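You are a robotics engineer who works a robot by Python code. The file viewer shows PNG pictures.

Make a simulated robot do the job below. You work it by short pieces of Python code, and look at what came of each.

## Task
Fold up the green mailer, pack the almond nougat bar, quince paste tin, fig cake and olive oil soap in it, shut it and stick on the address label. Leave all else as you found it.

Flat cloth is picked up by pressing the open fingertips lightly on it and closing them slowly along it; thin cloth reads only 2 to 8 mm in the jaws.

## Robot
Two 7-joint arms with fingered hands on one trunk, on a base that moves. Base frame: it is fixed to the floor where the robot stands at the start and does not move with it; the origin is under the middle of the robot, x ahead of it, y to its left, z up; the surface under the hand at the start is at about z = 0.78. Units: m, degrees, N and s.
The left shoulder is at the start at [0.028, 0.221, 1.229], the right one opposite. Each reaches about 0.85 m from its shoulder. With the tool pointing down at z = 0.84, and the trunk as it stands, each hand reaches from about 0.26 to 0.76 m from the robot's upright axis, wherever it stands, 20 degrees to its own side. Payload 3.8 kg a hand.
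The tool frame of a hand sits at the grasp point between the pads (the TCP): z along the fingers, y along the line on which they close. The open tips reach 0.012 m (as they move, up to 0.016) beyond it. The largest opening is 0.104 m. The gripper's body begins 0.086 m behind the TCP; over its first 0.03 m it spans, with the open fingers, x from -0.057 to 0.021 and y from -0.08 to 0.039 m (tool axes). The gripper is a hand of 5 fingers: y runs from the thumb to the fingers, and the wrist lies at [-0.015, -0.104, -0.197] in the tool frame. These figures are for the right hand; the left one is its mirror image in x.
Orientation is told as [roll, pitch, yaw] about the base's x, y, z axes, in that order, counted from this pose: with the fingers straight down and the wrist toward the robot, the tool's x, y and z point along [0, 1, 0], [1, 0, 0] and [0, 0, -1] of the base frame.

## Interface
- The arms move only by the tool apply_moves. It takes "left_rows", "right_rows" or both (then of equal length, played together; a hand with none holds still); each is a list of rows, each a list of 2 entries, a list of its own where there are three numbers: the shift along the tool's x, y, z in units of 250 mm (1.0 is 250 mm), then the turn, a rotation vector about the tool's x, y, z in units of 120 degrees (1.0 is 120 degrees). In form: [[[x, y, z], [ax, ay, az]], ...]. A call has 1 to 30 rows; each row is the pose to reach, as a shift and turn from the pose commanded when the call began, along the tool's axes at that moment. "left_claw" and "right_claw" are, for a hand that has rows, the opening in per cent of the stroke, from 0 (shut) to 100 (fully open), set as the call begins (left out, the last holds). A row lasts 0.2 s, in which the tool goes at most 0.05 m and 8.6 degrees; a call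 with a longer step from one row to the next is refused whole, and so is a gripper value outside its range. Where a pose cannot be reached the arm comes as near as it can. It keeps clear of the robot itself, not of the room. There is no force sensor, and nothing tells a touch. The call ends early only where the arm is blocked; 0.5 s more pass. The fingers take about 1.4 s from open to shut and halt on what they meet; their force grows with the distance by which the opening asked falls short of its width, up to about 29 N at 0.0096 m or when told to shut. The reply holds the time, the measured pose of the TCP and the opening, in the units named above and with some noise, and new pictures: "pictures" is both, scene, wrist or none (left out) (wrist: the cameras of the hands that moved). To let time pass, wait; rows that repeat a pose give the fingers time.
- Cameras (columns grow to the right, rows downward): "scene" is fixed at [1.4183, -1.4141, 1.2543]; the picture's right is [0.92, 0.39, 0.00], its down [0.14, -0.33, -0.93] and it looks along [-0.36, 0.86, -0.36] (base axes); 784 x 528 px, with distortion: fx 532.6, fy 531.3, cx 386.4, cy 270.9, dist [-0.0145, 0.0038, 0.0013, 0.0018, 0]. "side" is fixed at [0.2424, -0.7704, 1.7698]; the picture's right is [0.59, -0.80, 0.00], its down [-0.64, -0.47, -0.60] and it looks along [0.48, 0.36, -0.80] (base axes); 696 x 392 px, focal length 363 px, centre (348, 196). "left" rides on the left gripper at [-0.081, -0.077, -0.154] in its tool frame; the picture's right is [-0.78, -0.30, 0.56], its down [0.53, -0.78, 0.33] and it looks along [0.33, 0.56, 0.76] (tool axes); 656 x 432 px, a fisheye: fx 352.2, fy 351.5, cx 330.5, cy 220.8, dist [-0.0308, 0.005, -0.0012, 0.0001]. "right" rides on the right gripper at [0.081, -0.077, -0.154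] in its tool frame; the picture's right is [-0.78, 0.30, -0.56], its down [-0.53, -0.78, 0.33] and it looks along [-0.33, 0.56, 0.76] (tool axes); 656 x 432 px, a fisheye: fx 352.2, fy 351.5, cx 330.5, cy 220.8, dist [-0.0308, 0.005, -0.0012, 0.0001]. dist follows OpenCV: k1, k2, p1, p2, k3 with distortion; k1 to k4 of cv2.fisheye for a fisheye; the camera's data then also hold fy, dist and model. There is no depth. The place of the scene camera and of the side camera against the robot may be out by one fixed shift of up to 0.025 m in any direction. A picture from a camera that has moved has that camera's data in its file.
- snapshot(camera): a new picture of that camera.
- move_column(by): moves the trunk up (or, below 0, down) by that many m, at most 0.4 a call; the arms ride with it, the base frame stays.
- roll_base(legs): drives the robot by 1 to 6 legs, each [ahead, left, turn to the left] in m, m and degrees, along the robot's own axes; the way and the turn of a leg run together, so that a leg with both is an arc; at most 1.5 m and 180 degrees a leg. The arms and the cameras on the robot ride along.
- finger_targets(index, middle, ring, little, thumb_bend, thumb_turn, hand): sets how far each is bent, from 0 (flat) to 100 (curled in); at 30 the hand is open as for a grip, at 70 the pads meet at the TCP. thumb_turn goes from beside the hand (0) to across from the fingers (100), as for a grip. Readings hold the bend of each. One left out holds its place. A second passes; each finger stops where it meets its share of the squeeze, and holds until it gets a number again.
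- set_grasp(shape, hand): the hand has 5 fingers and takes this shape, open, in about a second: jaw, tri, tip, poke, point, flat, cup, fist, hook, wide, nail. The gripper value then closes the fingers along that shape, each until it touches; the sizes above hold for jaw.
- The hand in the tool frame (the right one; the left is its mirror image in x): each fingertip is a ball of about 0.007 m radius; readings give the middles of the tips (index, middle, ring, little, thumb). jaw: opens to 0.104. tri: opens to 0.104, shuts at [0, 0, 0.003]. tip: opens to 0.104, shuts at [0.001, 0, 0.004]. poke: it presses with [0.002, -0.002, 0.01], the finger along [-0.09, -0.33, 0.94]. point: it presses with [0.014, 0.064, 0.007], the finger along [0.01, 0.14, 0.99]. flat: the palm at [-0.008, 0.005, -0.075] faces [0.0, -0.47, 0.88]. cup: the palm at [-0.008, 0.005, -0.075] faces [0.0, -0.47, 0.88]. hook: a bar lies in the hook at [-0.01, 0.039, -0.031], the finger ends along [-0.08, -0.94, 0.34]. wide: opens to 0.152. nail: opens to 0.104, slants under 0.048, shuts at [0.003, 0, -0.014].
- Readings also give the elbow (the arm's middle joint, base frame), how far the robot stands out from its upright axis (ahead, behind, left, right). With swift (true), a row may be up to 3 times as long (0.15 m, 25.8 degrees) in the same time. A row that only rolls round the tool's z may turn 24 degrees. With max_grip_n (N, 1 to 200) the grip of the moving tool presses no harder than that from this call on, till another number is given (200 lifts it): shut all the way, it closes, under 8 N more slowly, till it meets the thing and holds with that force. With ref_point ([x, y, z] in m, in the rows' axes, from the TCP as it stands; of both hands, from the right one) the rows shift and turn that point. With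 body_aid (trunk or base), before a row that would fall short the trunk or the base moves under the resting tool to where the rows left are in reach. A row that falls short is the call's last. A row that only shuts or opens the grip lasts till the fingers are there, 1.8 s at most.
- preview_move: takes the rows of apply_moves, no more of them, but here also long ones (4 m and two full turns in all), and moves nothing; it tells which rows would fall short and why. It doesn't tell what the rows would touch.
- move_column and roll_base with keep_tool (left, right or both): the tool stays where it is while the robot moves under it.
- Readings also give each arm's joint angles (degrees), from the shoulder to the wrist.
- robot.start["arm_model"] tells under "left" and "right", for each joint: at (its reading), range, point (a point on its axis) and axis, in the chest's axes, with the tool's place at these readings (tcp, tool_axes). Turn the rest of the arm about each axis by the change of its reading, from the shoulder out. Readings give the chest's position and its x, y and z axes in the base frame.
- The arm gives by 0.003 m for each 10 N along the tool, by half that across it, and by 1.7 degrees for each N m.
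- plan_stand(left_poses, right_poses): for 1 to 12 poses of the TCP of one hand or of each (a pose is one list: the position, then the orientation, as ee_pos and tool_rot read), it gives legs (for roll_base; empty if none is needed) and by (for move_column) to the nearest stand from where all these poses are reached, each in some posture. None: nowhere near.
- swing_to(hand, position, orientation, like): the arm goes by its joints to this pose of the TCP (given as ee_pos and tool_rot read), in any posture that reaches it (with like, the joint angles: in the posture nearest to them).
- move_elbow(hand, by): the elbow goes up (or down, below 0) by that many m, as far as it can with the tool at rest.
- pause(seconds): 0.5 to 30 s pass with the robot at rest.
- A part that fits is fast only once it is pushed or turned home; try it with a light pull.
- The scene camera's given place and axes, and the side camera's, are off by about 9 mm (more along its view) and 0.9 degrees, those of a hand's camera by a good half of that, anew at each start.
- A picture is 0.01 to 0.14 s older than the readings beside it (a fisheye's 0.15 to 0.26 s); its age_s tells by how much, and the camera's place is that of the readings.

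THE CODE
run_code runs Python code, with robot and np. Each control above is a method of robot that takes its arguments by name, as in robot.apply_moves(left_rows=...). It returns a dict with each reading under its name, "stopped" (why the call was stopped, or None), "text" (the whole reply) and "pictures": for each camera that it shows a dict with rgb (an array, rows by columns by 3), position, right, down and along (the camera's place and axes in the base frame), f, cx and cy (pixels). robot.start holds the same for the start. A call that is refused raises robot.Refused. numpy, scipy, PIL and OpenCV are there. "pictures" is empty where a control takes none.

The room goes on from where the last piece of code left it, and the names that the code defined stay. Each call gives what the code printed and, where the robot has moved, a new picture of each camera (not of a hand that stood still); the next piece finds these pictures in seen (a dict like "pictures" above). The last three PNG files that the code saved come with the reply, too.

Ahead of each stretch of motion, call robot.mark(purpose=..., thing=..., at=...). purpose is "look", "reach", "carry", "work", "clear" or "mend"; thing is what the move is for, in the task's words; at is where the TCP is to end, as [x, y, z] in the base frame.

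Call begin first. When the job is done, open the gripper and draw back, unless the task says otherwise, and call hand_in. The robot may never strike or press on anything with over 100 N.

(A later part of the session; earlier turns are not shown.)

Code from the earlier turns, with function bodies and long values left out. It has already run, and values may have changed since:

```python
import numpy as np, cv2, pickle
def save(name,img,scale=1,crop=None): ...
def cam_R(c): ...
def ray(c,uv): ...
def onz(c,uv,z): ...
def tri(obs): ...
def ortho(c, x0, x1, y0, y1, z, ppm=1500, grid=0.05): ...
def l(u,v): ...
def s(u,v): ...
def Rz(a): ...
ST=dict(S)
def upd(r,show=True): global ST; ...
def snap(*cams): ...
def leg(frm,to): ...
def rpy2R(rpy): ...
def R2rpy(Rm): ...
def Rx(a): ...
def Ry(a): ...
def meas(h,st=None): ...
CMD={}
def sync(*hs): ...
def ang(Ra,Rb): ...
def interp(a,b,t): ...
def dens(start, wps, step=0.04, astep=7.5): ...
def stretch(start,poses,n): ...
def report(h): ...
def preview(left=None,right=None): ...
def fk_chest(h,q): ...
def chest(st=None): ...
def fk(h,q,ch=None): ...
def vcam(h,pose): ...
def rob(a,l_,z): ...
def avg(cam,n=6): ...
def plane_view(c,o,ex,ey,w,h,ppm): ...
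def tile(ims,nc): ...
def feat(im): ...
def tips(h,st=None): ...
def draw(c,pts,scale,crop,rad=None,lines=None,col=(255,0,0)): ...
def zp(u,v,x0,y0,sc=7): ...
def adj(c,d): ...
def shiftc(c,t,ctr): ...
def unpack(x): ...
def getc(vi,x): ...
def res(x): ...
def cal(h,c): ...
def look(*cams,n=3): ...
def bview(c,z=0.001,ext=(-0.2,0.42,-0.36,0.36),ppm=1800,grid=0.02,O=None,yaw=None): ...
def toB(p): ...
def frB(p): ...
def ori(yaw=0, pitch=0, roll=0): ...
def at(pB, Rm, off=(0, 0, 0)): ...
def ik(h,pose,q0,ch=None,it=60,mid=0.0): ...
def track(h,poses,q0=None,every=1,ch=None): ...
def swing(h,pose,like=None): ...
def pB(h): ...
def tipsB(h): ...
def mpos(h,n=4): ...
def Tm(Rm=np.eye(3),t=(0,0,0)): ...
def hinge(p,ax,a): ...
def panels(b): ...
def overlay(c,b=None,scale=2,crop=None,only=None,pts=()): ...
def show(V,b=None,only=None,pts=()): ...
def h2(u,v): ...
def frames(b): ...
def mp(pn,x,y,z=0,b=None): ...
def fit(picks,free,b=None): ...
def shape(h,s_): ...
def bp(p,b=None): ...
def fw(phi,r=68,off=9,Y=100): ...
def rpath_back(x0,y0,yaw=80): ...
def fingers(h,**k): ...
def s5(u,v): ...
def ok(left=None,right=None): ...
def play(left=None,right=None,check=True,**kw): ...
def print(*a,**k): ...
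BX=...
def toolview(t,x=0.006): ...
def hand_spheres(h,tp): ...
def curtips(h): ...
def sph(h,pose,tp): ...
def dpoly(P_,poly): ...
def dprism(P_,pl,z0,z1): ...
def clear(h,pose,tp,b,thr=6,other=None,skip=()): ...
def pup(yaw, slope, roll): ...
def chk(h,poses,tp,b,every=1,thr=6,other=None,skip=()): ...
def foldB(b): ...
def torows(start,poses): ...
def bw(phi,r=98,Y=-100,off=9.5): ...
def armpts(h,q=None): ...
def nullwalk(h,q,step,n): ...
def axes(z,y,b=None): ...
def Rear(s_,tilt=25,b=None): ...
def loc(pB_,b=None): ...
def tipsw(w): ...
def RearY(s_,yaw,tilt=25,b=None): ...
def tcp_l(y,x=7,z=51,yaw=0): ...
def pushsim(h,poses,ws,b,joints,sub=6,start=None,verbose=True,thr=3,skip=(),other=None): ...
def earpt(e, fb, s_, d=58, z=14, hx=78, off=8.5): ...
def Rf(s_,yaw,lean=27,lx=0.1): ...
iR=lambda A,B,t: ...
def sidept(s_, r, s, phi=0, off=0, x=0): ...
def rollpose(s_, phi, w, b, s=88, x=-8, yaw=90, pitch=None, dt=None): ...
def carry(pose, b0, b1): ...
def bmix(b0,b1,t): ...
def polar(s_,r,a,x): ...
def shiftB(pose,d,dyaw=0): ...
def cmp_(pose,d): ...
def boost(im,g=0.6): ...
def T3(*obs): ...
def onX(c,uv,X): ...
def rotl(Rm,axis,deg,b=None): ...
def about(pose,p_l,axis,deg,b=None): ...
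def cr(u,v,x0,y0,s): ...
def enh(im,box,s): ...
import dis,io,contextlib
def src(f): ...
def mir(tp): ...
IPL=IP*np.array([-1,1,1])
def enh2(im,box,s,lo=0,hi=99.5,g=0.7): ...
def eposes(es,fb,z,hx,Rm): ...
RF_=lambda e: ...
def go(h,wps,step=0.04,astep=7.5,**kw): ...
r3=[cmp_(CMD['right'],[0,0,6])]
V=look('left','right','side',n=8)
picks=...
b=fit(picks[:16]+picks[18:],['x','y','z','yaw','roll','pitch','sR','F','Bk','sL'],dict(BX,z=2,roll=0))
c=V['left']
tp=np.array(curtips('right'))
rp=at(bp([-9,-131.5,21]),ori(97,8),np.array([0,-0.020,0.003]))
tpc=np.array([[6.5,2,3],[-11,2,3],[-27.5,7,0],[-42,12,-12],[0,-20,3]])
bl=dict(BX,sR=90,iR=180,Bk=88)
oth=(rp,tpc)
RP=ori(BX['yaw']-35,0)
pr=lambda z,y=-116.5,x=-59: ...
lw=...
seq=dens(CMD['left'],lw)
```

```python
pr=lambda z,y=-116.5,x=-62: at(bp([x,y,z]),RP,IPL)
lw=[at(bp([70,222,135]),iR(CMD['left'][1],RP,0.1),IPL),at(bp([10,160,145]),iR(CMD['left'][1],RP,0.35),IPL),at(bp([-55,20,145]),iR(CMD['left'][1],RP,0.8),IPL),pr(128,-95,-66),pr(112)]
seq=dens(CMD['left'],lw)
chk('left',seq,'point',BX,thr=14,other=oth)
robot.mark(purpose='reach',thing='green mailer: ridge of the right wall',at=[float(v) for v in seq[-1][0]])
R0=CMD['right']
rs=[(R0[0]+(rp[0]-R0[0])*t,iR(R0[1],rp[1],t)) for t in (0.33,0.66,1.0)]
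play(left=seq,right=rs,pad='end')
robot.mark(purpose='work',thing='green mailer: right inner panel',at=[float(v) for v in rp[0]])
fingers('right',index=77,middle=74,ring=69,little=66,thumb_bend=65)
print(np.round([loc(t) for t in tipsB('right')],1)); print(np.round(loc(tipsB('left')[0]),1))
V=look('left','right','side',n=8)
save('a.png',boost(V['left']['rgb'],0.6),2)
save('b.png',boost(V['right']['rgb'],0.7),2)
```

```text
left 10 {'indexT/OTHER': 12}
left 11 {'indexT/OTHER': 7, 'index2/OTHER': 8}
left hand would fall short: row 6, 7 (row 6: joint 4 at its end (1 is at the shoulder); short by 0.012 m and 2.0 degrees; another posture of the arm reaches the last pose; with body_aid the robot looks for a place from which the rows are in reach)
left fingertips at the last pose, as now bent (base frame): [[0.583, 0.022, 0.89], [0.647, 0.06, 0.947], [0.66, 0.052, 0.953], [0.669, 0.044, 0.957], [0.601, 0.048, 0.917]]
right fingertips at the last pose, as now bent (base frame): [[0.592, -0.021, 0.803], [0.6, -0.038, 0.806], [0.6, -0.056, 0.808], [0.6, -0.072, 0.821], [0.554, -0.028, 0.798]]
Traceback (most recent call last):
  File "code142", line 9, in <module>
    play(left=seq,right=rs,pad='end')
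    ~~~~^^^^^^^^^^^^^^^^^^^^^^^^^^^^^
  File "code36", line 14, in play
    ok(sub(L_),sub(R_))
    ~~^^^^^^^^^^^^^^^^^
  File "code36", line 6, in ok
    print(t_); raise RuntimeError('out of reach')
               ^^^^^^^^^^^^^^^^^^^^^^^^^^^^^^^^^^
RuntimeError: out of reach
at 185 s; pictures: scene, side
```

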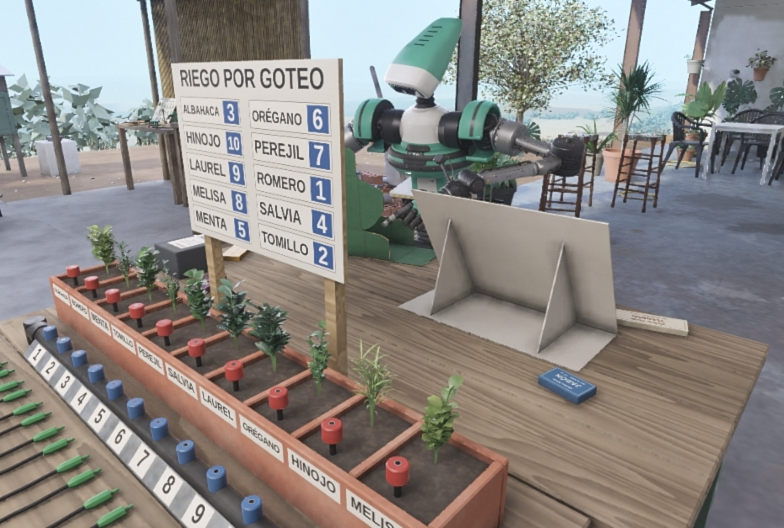

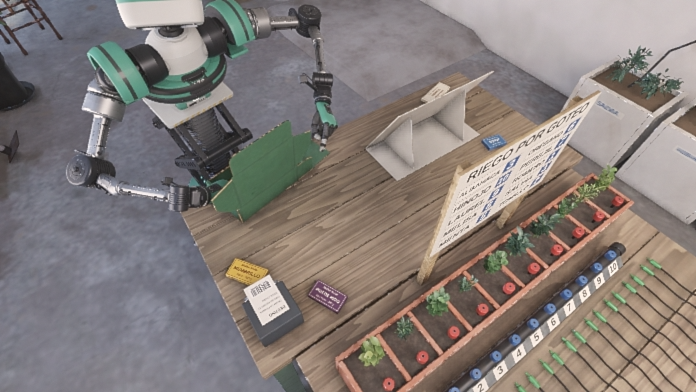

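```python
C=CMD['left'][1]
lw=[at(bp([72,222,130]),iR(C,RP,0.05),IPL),at(bp([50,150,125]),iR(C,RP,0.25),IPL),at(bp([20,40,122]),iR(C,RP,0.55),IPL),at(bp([-48,-40,122]),iR(C,RP,0.85),IPL),pr(120,-95,-66),pr(112)]
seq=dens(CMD['left'],lw)
chk('left',seq,'point',BX,thr=14,other=oth)
print(preview(left=seq))
```

```text
left 11 {'indexT/OTHER': 10, 'index2/OTHER': 13}
left 12 {'indexT/OTHER': 7, 'index2/OTHER': 8}
every row is in reach
left fingertips at the last pose, as now bent (base frame): [[0.583, 0.022, 0.89], [0.647, 0.06, 0.947], [0.66, 0.052, 0.953], [0.669, 0.044, 0.957], [0.601, 0.048, 0.917]]
at 185 s; pictures: scene, side
```

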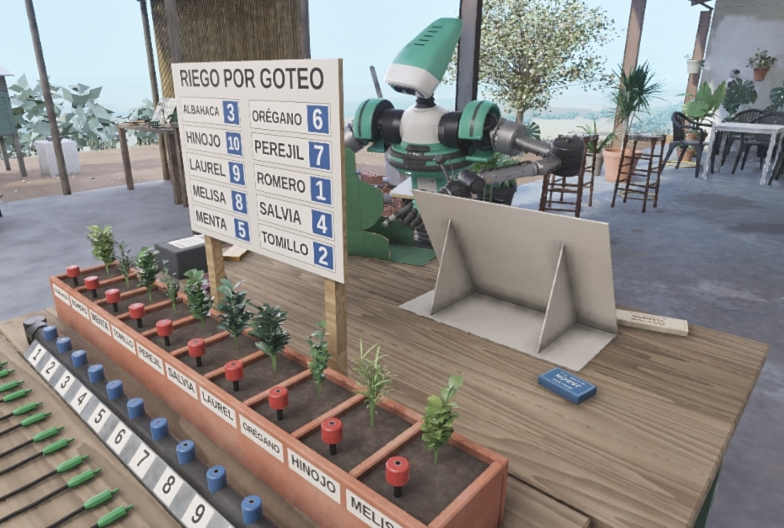

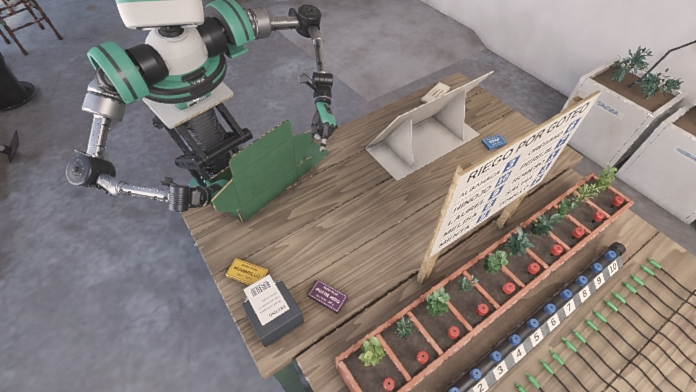

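```python
robot.mark(purpose='reach',thing='green mailer: ridge of the right wall',at=[float(v) for v in seq[-1][0]])
play(left=seq,right=rs,pad='end')
robot.mark(purpose='work',thing='green mailer: right inner panel',at=[float(v) for v in rp[0]])
fingers('right',index=77,middle=74,ring=69,little=66,thumb_bend=65)
print(np.round([loc(t) for t in tipsB('right')],1)); print(np.round(loc(tipsB('left')[0]),1))
V=look('left','right','side',n=8)
save('a.png',boost(V['left']['rgb'],0.6),2)
save('b.png',boost(V['right']['rgb'],0.7),2)
```

```text
Traceback (most recent call last):
  File "code7", line 54, in play
    for h in seq: report(h)
                  ~~~~~~^^^
  File "code7", line 57, in report
    p,Rm=meas(h); print(h,'t=%.1f'%ST['time_s'],'pos',p,'err mm',np.round((p-CMD[h][0])*1000,1),'ang %.1f'%ang(Rm,CMD[h][1]),'w',ST[h+'_grip_width'],'q',ST[h+'_joint angles'])
         ~~~~^^^
  File "code7", line 11, in meas
    return np.array(st[h+'_ee_pos'],float),rpy2R(st[h+'_tool_rot'])
                                           ~~~~~^^^^^^^^^^^^^^^^^^^
  File "code7", line 5, in rpy2R
    def rpy2R(rpy): return Ro.from_euler('xyz',rpy,degrees=True).as_matrix()@R0
                           ~~~~~~~~~~~~~~~~~~~~~~~~~~~~~~~~~~~~~~~~~~~~~~~~~^~~
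ValueError: setting an array element with a sequence. The requested array has an inhomogeneous shape after 2 dimensions. The detected shape was (2, 3) + inhomogeneous part.
at 189 s; pictures: scene, right, left, side
```

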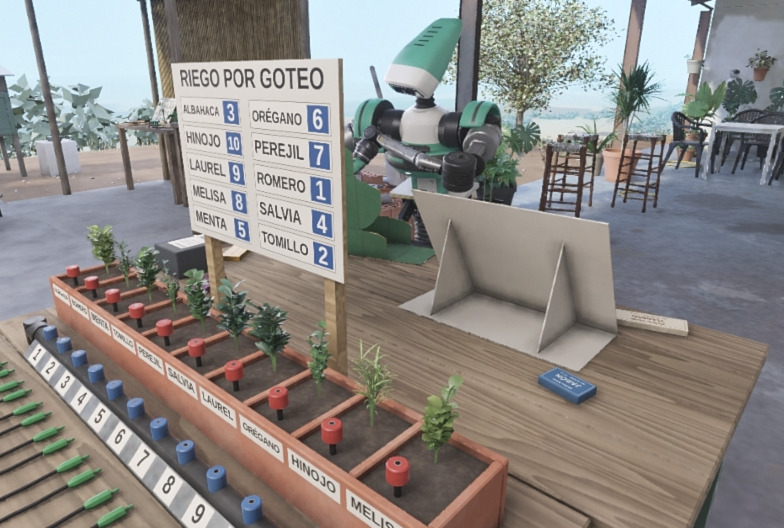

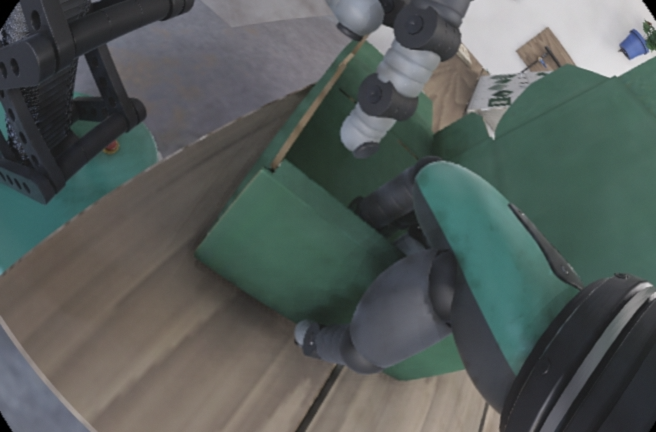

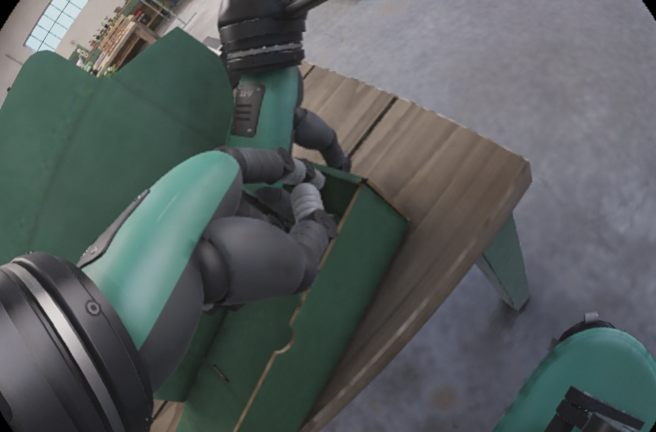

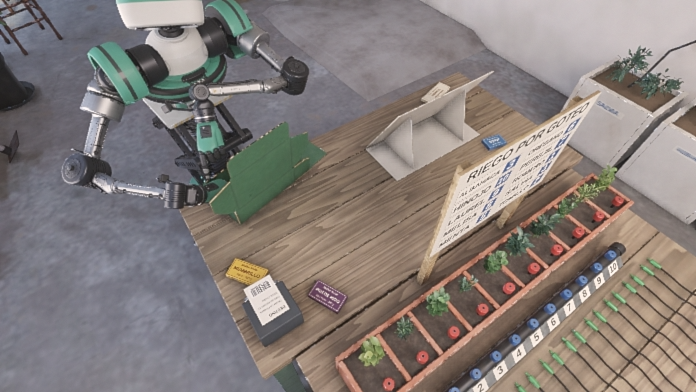

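```python
R0=np.array([[0,1,0],[1,0,0],[0,0,-1.]])
import types,builtins
used=set()
def names(co):
    for i in dis.get_instructions(co):
        if i.opname=='LOAD_GLOBAL': used.add(i.argval)
    for k in co.co_consts:
        if isinstance(k,types.CodeType): names(k)
for k,v in list(globals().items()):
    if isinstance(v,types.FunctionType) and v.__code__.co_filename.startswith('code'): names(v.__code__)
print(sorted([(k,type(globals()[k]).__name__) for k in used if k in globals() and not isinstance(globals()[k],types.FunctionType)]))
report('left');report('right')
print(np.round(CMD['right'][0]-rp[0],4),np.round(CMD['left'][0]-seq[-1][0],4))
```

```text
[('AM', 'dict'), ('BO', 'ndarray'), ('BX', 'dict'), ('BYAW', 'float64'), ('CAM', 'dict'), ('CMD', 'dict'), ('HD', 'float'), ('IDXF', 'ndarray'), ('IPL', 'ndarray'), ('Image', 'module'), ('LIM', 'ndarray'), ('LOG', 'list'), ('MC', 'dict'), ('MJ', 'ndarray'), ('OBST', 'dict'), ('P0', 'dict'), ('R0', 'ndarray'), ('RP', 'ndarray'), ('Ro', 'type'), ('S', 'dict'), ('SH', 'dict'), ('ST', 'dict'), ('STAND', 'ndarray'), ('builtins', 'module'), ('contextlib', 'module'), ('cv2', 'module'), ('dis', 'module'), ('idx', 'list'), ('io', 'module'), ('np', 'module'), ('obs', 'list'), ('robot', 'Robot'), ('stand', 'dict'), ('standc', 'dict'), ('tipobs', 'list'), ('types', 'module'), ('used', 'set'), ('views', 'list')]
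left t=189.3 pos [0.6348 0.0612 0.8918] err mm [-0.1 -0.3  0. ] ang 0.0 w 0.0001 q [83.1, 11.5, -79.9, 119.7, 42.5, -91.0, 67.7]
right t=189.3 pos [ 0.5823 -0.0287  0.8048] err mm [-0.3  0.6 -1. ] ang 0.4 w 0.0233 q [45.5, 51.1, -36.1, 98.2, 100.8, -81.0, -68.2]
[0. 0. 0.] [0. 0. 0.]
at 189 s; pictures: none, as the robot has not moved
```

```python
robot.mark(purpose='work',thing='green mailer: right inner panel',at=[float(v) for v in rp[0]])
fingers('right',index=77,middle=74,ring=69,little=66,thumb_bend=65)
print(np.round([loc(t) for t in tipsB('right')],1)); print(np.round(loc(tipsB('left')[0]),1))
V=look('left','right','side',n=8)
save('a.png',boost(V['left']['rgb'],0.6),2)
save('b.png',boost(V['right']['rgb'],0.7),2)
save('c.png',enh2(V['left']['rgb'],(300,135,400,215),10))
```

```text
[73.0, 74.0, 69.0, 66.0, 67.0, 100.0] [[0.0028, -0.0005, -0.0013], [-0.0105, 0.0002, -0.0029], [-0.0275, 0.0086, -0.0001], [-0.0427, 0.0151, -0.0131], [0.0017, -0.021, 0.0041]]
[[ -14.  -113.5   26.9]
 [  -0.7 -112.    28.6]
 [  15.6 -102.1   27. ]
 [  30.3  -96.1   40.7]
 [ -11.3 -133.    18.9]]
[ -62.3 -116.7  112.7]
at 191 s; pictures: scene, right, side, a.png, b.png, c.png
```

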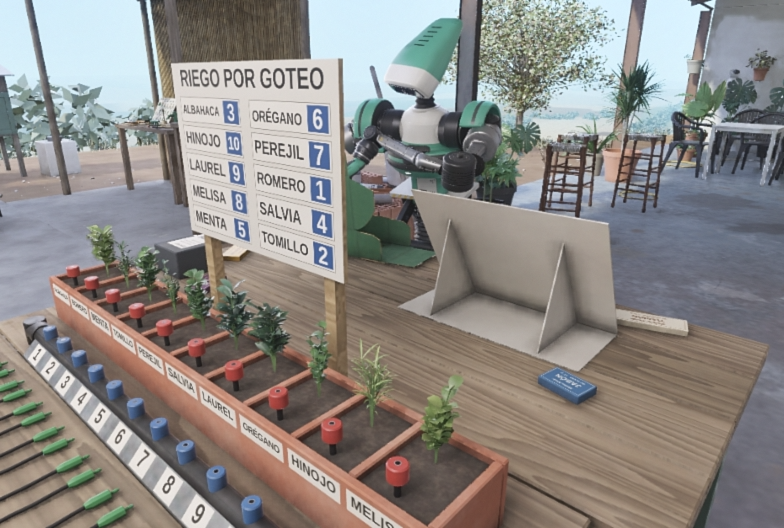

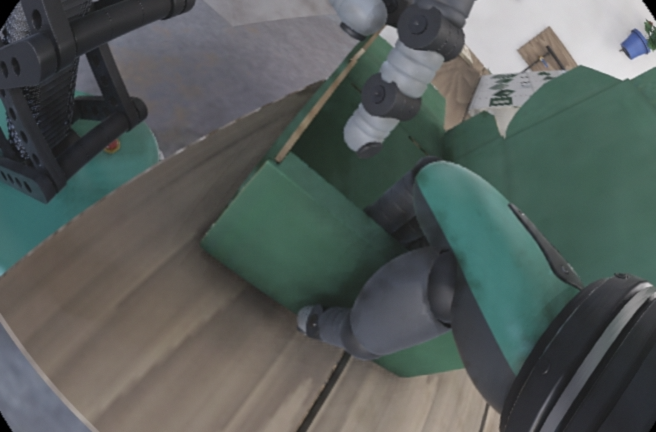

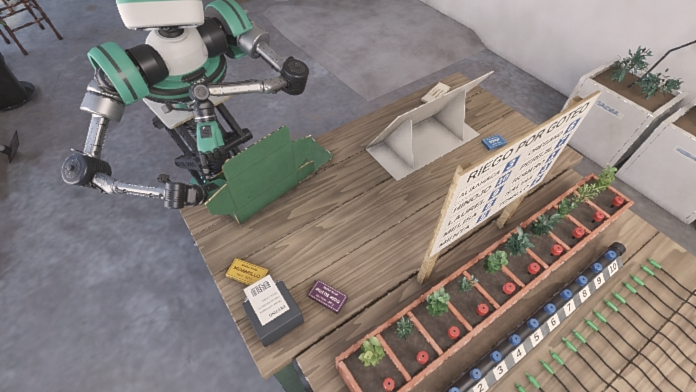

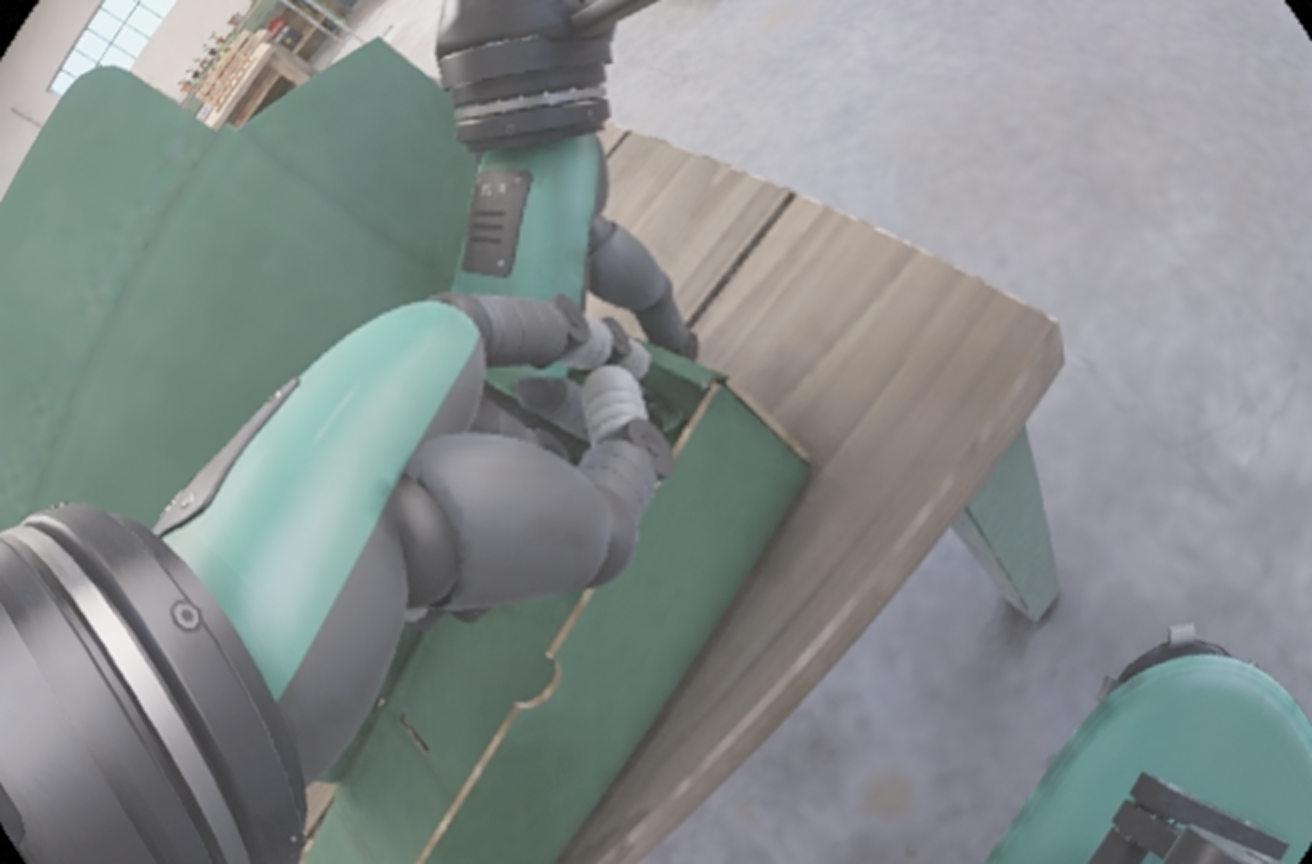

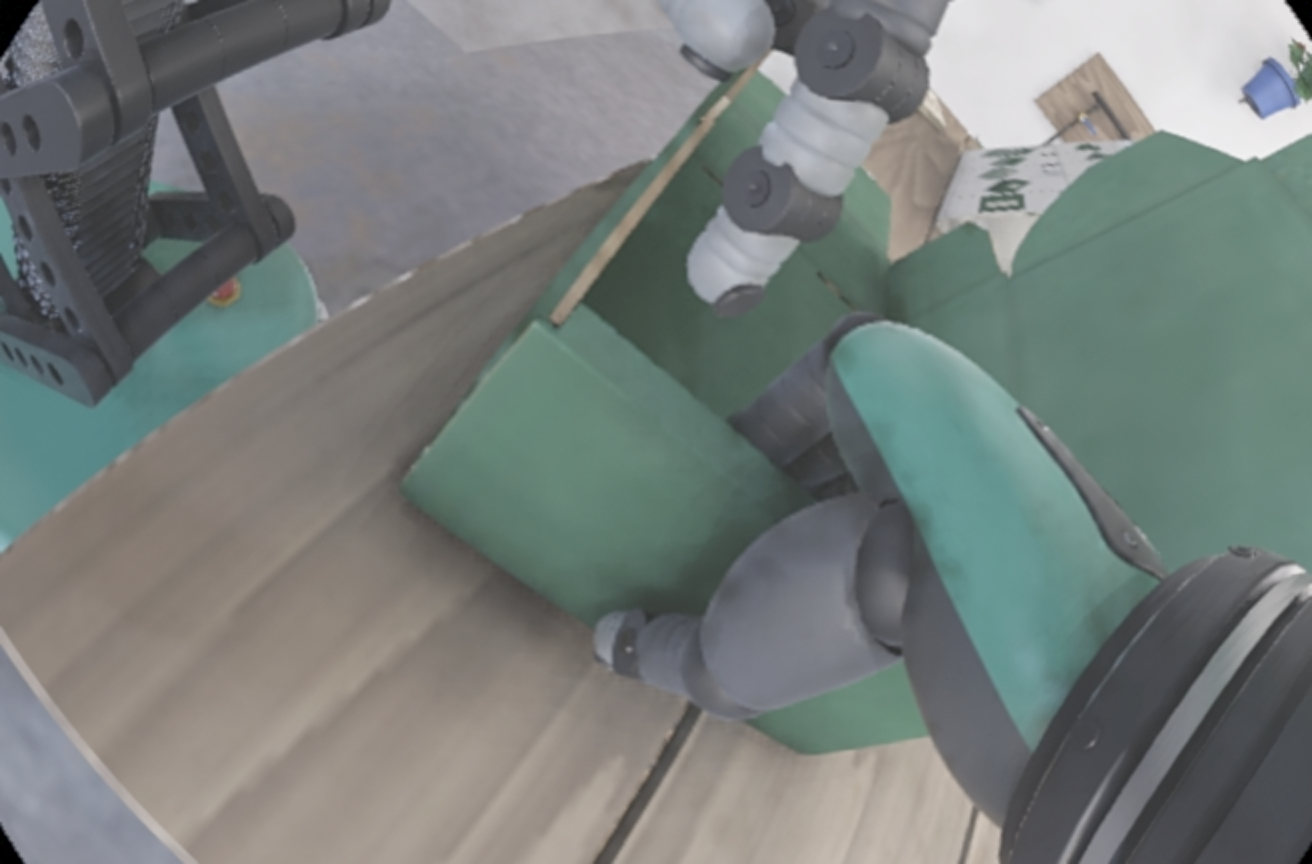

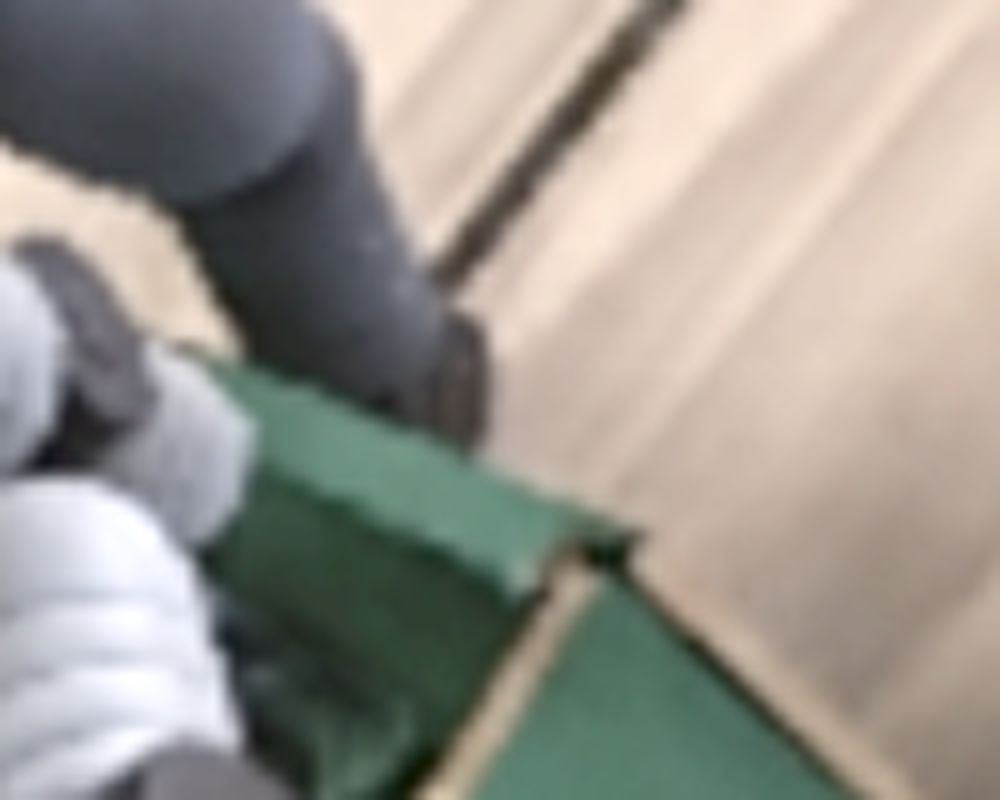

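```python
save('a.png',enh2(V['right']['rgb'],(250,135,330,199),12))
print(src(T3)); print(src(tri))
def tl(*o):
    r=tri(list(o)); p=r[0] if isinstance(r,tuple) else r
    return np.round(loc(toB(p)*1000),1),(r[1:] if isinstance(r,tuple) else None)
cl=lambda u,v: cr(u,v,300,135,10)
print('ridge inner corner',tl((V['left'],cl(512,597)),(V['right'],h2(583,302))))
print('outer top corner',tl((V['left'],cl(640,540)),(V['right'],h2(537,320))))
print('front top end',tl((V['left'],cl(580,565)),(V['right'],h2(558,322))))
print('foot corner',tl((V['left'],h2(810,462)),(V['right'],h2(403,486))))
print('L index tip',tl((V['left'],h2(633,358)),(V['right'],h2(722,275))))
```

```text
np NULL|self 3  A np NULL|self 3  bb  rs  obs  L4  uv  NULL uv  d NULL d tuple   L2 d 1  L3 d d np linalg NULL|self d  / d np NULL|self 3  np NULL|self d  - A M += bb c 'position'  @ += rs NULL|self c 'position'     L1     np linalg NULL|self bb  p NULL p  1000 * rs  M o     L7  o NULL 1000 np linalg NULL|self p o - @  * 1   L6    o M        o M   
  np NULL|self 3  A np NULL|self 3  b  obs  L2  uv  NULL uv  d np NULL|self 3  np NULL|self d  - A M += b c 'position'  @ += b L1     np linalg NULL|self b  p  obs  c uv     L5  uv NULL NULL np linalg NULL|self np NULL|self NULL uv  c 'position'  -    4   L4    uv c        uv c   
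ridge inner corner (array([ -74.4, -121.1,   88.3]), ([0.0004, 0.0004],))
outer top corner (array([ -79. , -128.5,   84.7]), ([0.0004, 0.0004],))
front top end (array([ -75.6, -125.5,   84.8]), ([0.0003, 0.0003],))
foot corner (array([ -78. , -124.7,    2.5]), ([0.0002, 0.0002],))
L index tip (array([ -60.4, -118.6,  110.1]), ([0.0005, 0.0005],))
at 191 s; pictures: a.png
```

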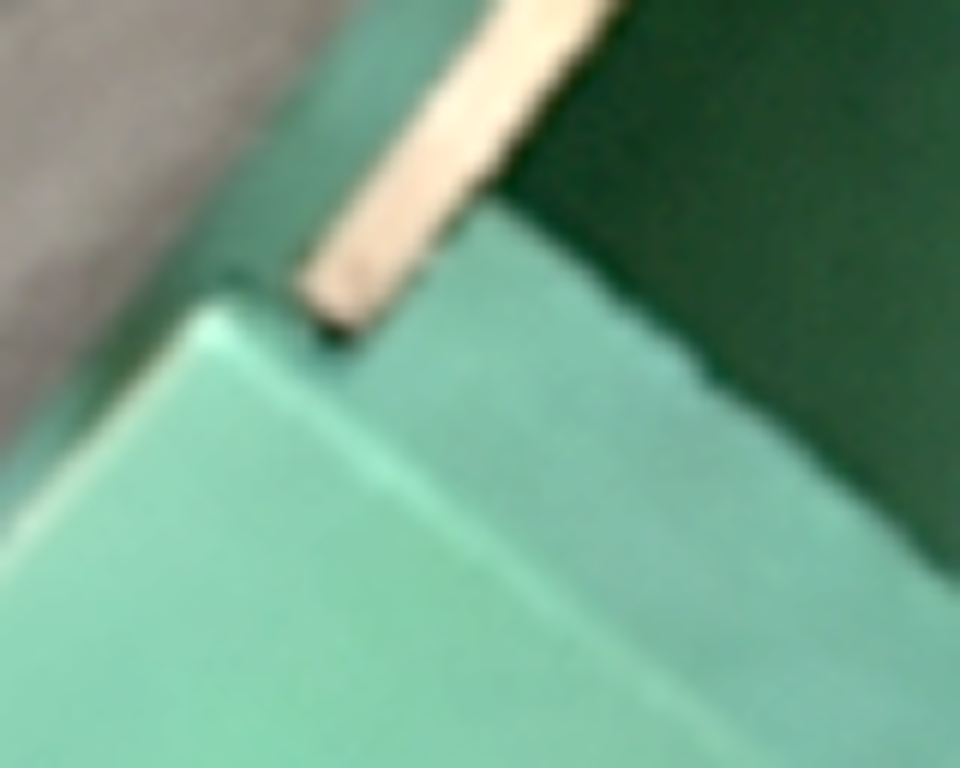

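```python
lp=[pr(100,-121,-60),pr(92,-121.5,-60),pr(86,-121.5,-60)]
robot.mark(purpose='work',thing='green mailer: ridge of the right wall',at=[float(v) for v in lp[-1][0]])
play(left=lp)
print(ST['left_bend'],ST['right_bend']);report('right')
print(np.round([loc(t) for t in tipsB('right')],1)); print(np.round(loc(tipsB('left')[0]),1))
V=look('left','right','side',n=8)
save('a.png',enh2(V['right']['rgb'],(250,135,350,215),10))
save('b.png',boost(V['right']['rgb'],0.7),2)
save('c.png',enh2(V['left']['rgb'],(300,135,400,215),10))
```

```text
left t=191.7 pos [0.6275 0.0599 0.8689] err mm [-2.2 -0.1  3.1] ang 0.9 w 0.0001 q [81.7, 11.6, -83.2, 118.6, 38.7, -87.6, 68.7]
[26.0, 100.0, 100.0, 100.0, 98.0, 87.0] [73.0, 73.0, 69.0, 66.0, 66.0, 100.0]
right t=191.7 pos [ 0.5822 -0.0285  0.8045] err mm [-0.4  0.8 -1.3] ang 0.5 w 0.0062 q [45.4, 51.1, -36.2, 98.1, 100.6, -81.0, -68.2]
[[ -15.3 -113.4   26.3]
 [  -1.3 -111.5   29. ]
 [  15.5 -102.1   26.8]
 [  30.2  -96.2   40.6]
 [  -9.8 -132.8   18.5]]
[ -58.8 -126.4   93.1]
at 192 s; pictures: scene, left, side, a.png, b.png, c.png
```

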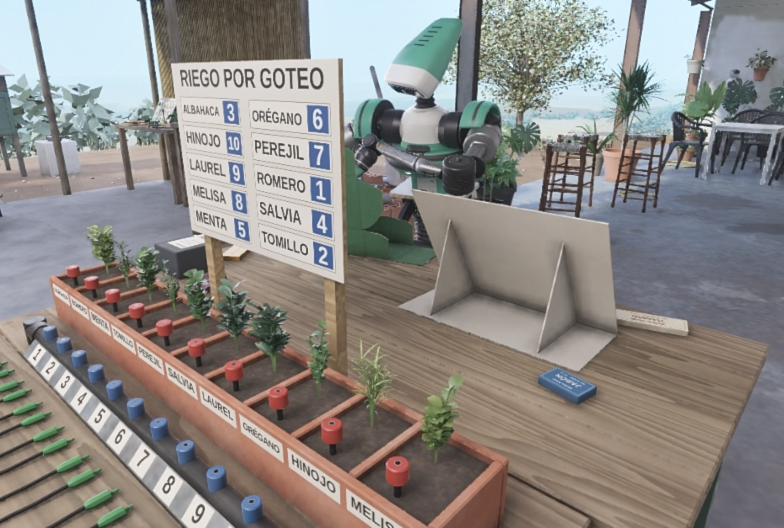

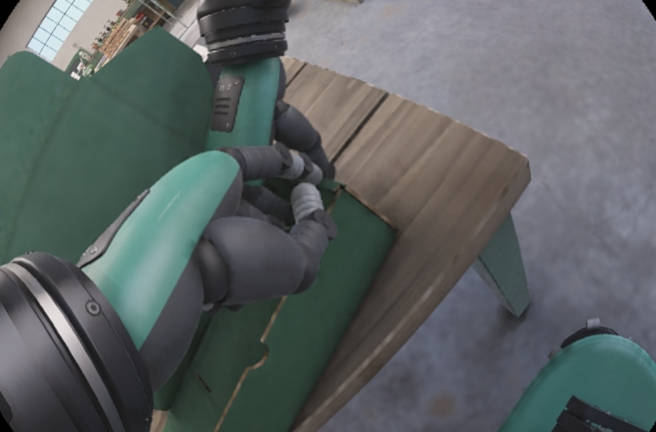

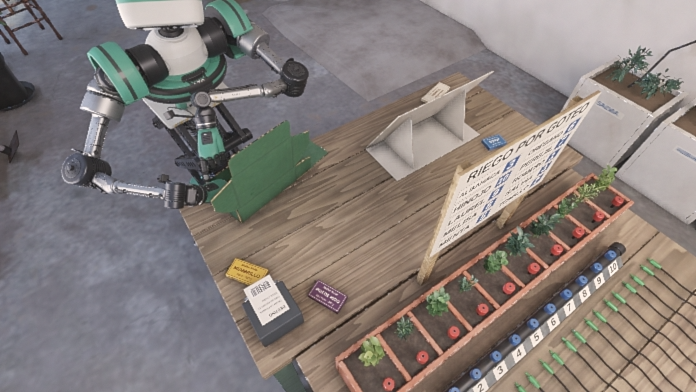

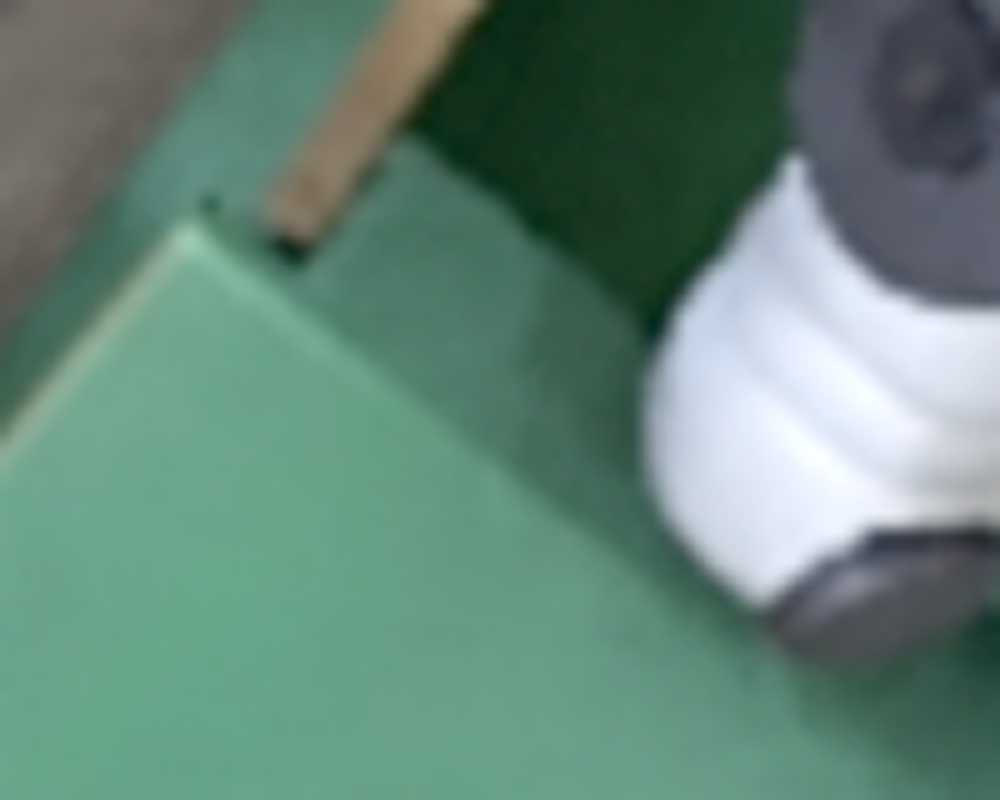

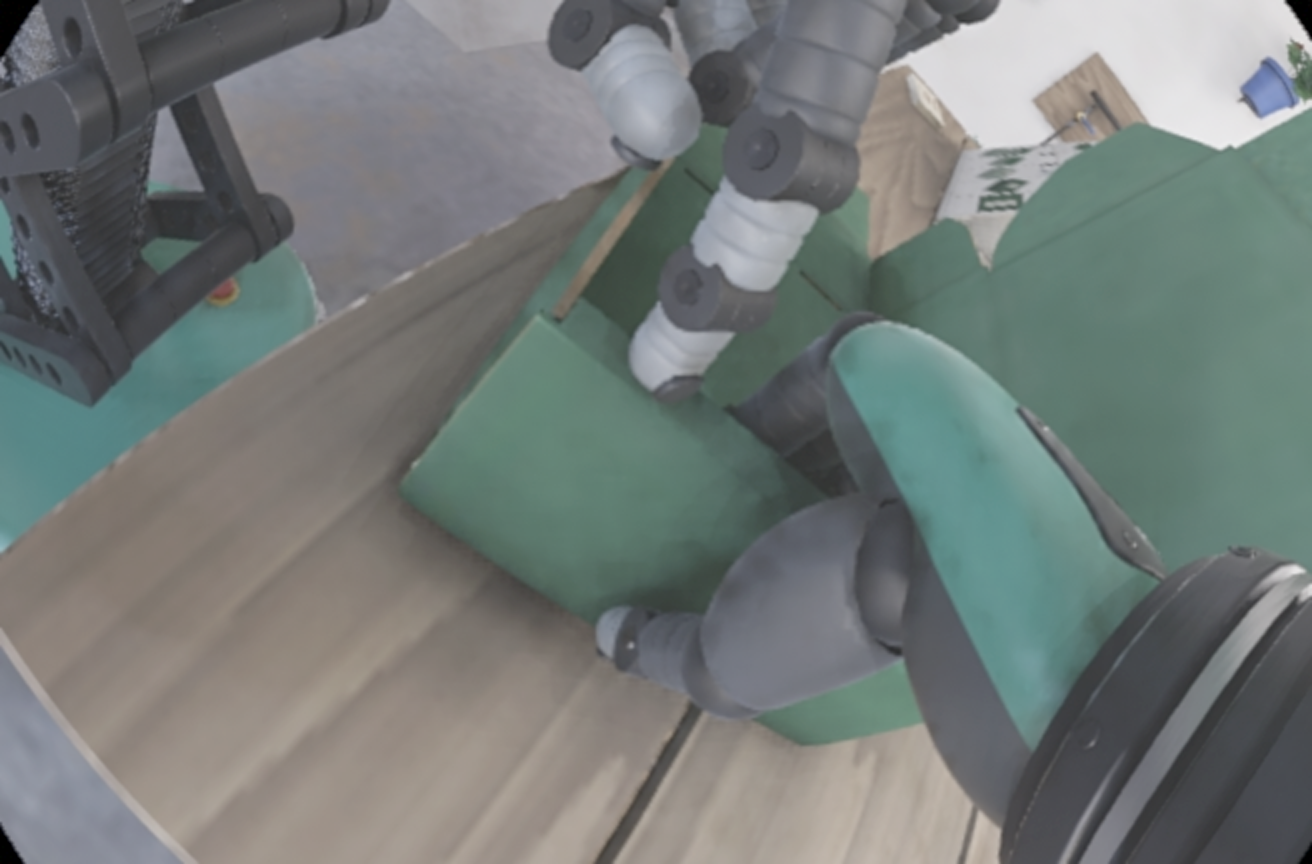

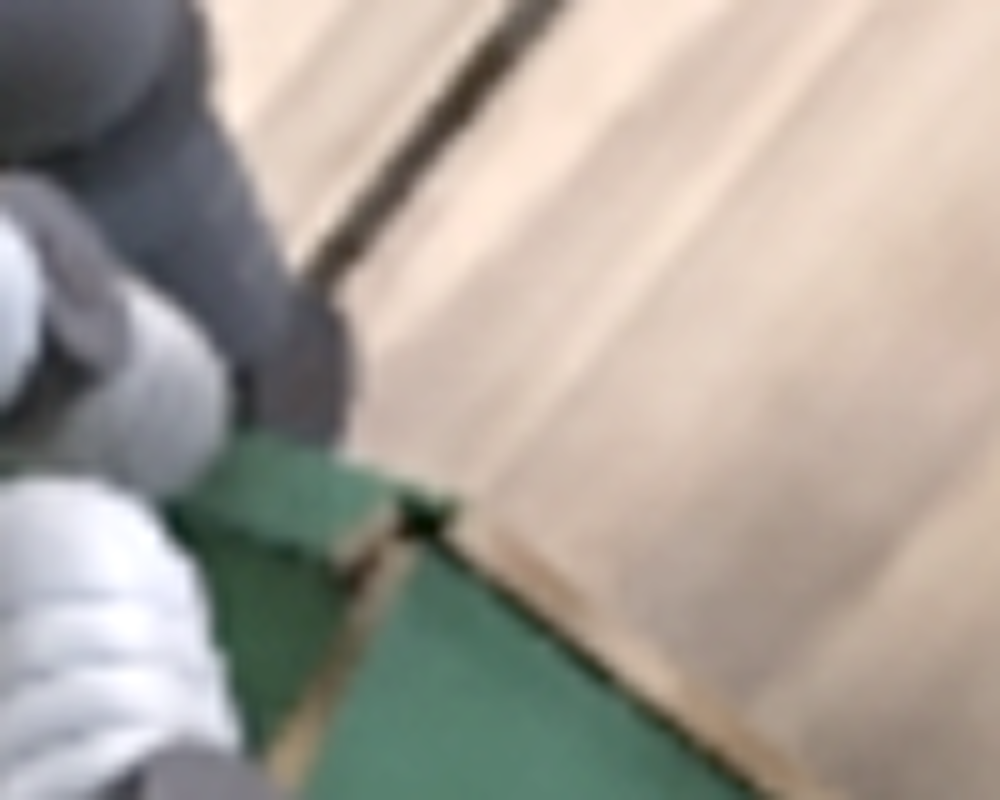

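```python
crr=lambda u,v: cr(u,v,250,135,10)
print('ridge inner corner',tl((V['left'],cl(330,560)),(V['right'],crr(415,135))))
print('ridge outer end',tl((V['left'],cl(398,500)),(V['right'],crr(310,275))))
print('outer top corner (outer face)',tl((V['left'],cl(462,500)),(V['right'],crr(187,235))))
print('front top end',tl((V['left'],cl(405,548)),(V['right'],crr(290,222))))
print('foot corner',tl((V['left'],(398.5,232)),(V['right'],h2(402,487))))
print(np.round(loc(toB(np.array(V['right']['position']))*1000),1), np.round(loc(toB(np.array(V['left']['position']))*1000),1))
```

```text
ridge inner corner (array([ -75.4, -121.2,   88.9]), ([0.0005, 0.0005],))
ridge outer end (array([ -75.3, -126.9,   85.7]), ([0.0004, 0.0004],))
outer top corner (outer face) (array([ -79.5, -128.4,   85.1]), ([0.0003, 0.0003],))
front top end (array([ -76.9, -124.4,   84.8]), ([0.0004, 0.0004],))
foot corner (array([ -79.3, -125.5,    1.2]), ([0.0012, 0.0012],))
[ -83.9 -218.6  170.6] [-219.   -91.4  246.3]
at 192 s; pictures: none, as the robot has not moved
```

```python
oth=(CMD['right'],np.array(curtips('right')))
for yw,pt in [(-35,-10),(-35,-16),(-28,-16),(-40,-20)]:
    Rm=ori(BX['yaw']+yw,pt)
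    for z in [98,78]:
        ps=at(bp([-62,-119,z]),Rm,IPL)
        q,e,_=ik('left',ps,np.array(ST['left_joint angles'],float))
        print(yw,pt,z,{k:v for k,v in clear('left',ps,'point',BX,thr=12,other=oth).items() if 'OTHER' in k or 'index' not in k},np.round(q),round(e,4))
```

```text
-35 -10 98 {'index2/OTHER': 6, 'indexT/OTHER': 10, 'index1/OTHER': 11} [ 84.   7. -78. 111.  53. -93.  64.] 0.0003
-35 -10 78 {'index2/OTHER': 5, 'index1/OTHER': 5} [ 83.   8. -80. 111.  51. -92.  64.] 0.0001
-35 -16 98 {'index2/OTHER': 5, 'index1/OTHER': 7, 'indexT/OTHER': 10} [ 86.   5. -76. 105.  59. -96.  61.] 0.0
-35 -16 78 {'index2/OTHER': 2, 'index1/OTHER': 2, 'middle1/OTHER': 8, 'middle2/OTHER': 9} [ 84.   5. -78. 105.  57. -94.  61.] 0.0
-28 -16 98 {'index2/OTHER': 5, 'index1/OTHER': 8, 'indexT/OTHER': 10} [  84.    3.  -76.  105.   56. -100.   68.] 0.0
-28 -16 78 {'index2/OTHER': 2, 'index1/OTHER': 2, 'middle1/OTHER': 11, 'middle2/OTHER': 12} [ 83.   3. -78. 105.  55. -98.  68.] 0.0
-40 -20 98 {'index2/OTHER': 3, 'index1/OTHER': 5, 'indexT/OTHER': 10, 'middle1/OTHER': 11, 'middle2/OTHER': 11} [ 87.   4. -76. 101.  64. -96.  53.] 0.0
-40 -20 78 {'index2/OTHER': 0, 'index1/OTHER': 0, 'middle1/OTHER': 3, 'middle2/OTHER': 4, 'ring1/OTHER': 9, 'ring2/OTHER': 10} [ 86.   5. -77. 101.  63. -94.  53.] 0.0
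at 192 s; pictures: none, as the robot has not moved
```

```python
RP2=ori(BX['yaw']-33,-15)
pr2=lambda z,y=-119,x=-62: at(bp([x,y,z]),RP2,IPL)
robot.mark(purpose='mend',thing='green mailer: ridge of the right wall',at=[float(v) for v in pr2(82)[0]])
go('left',[pr(101,-121.5,-60),pr2(103)])
fingers('right',index=74,middle=73,thumb_bend=63)
play(left=[pr2(96),pr2(89,-118.5),pr2(83,-118)])
print(ST['left_bend'],ST['right_bend']);report('right')
print(np.round([loc(t) for t in tipsB('right')],1)); print(np.round(loc(tipsB('left')[0]),1))
V=look('left','right','side',n=8)
save('a.png',enh2(V['right']['rgb'],(250,135,350,215),10))
save('b.png',boost(V['right']['rgb'],0.7),2)
save('c.png',enh2(V['left']['rgb'],(300,135,400,215),10))
```

```text
left t=192.9 pos [0.6287 0.0612 0.8966] err mm [-0.8 -0.5 -2.6] ang 0.2 w 0.0001 q [84.5, 4.4, -75.4, 106.4, 56.7, -97.6, 63.0]
[73.0, 73.0, 69.0, 66.0, 58.0, 100.0] [[0.0064, -0.0003, 0.0009], [-0.011, 0.0017, -0.001], [-0.0275, 0.0086, -0.0001], [-0.0427, 0.0151, -0.0131], [-0.0012, -0.0339, 0.0029]]
left t=195.4 pos [0.6313 0.0624 0.8777] err mm [ 0.8  0.8 -1.5] ang 0.2 w 0.0001 q [82.7, 5.2, -77.3, 106.7, 54.7, -95.8, 63.1]
[29.0, 100.0, 100.0, 100.0, 98.0, 87.0] [72.0, 73.0, 69.0, 66.0, 55.0, 100.0]
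right t=195.4 pos [ 0.5823 -0.0286  0.8049] err mm [-0.3  0.7 -0.9] ang 0.3 w 0.0271 q [45.4, 51.1, -36.2, 98.1, 100.7, -81.0, -68.3]
[[ -17.7 -109.8   25.1]
 [  -0.3 -110.2   27.1]
 [  15.6 -102.    27.2]
 [  30.3  -96.    40.9]
 [  -7.1 -149.    18.9]]
[ -63.2 -117.1   82.2]
at 195 s; pictures: scene, right, left, side, a.png, b.png, c.png
```

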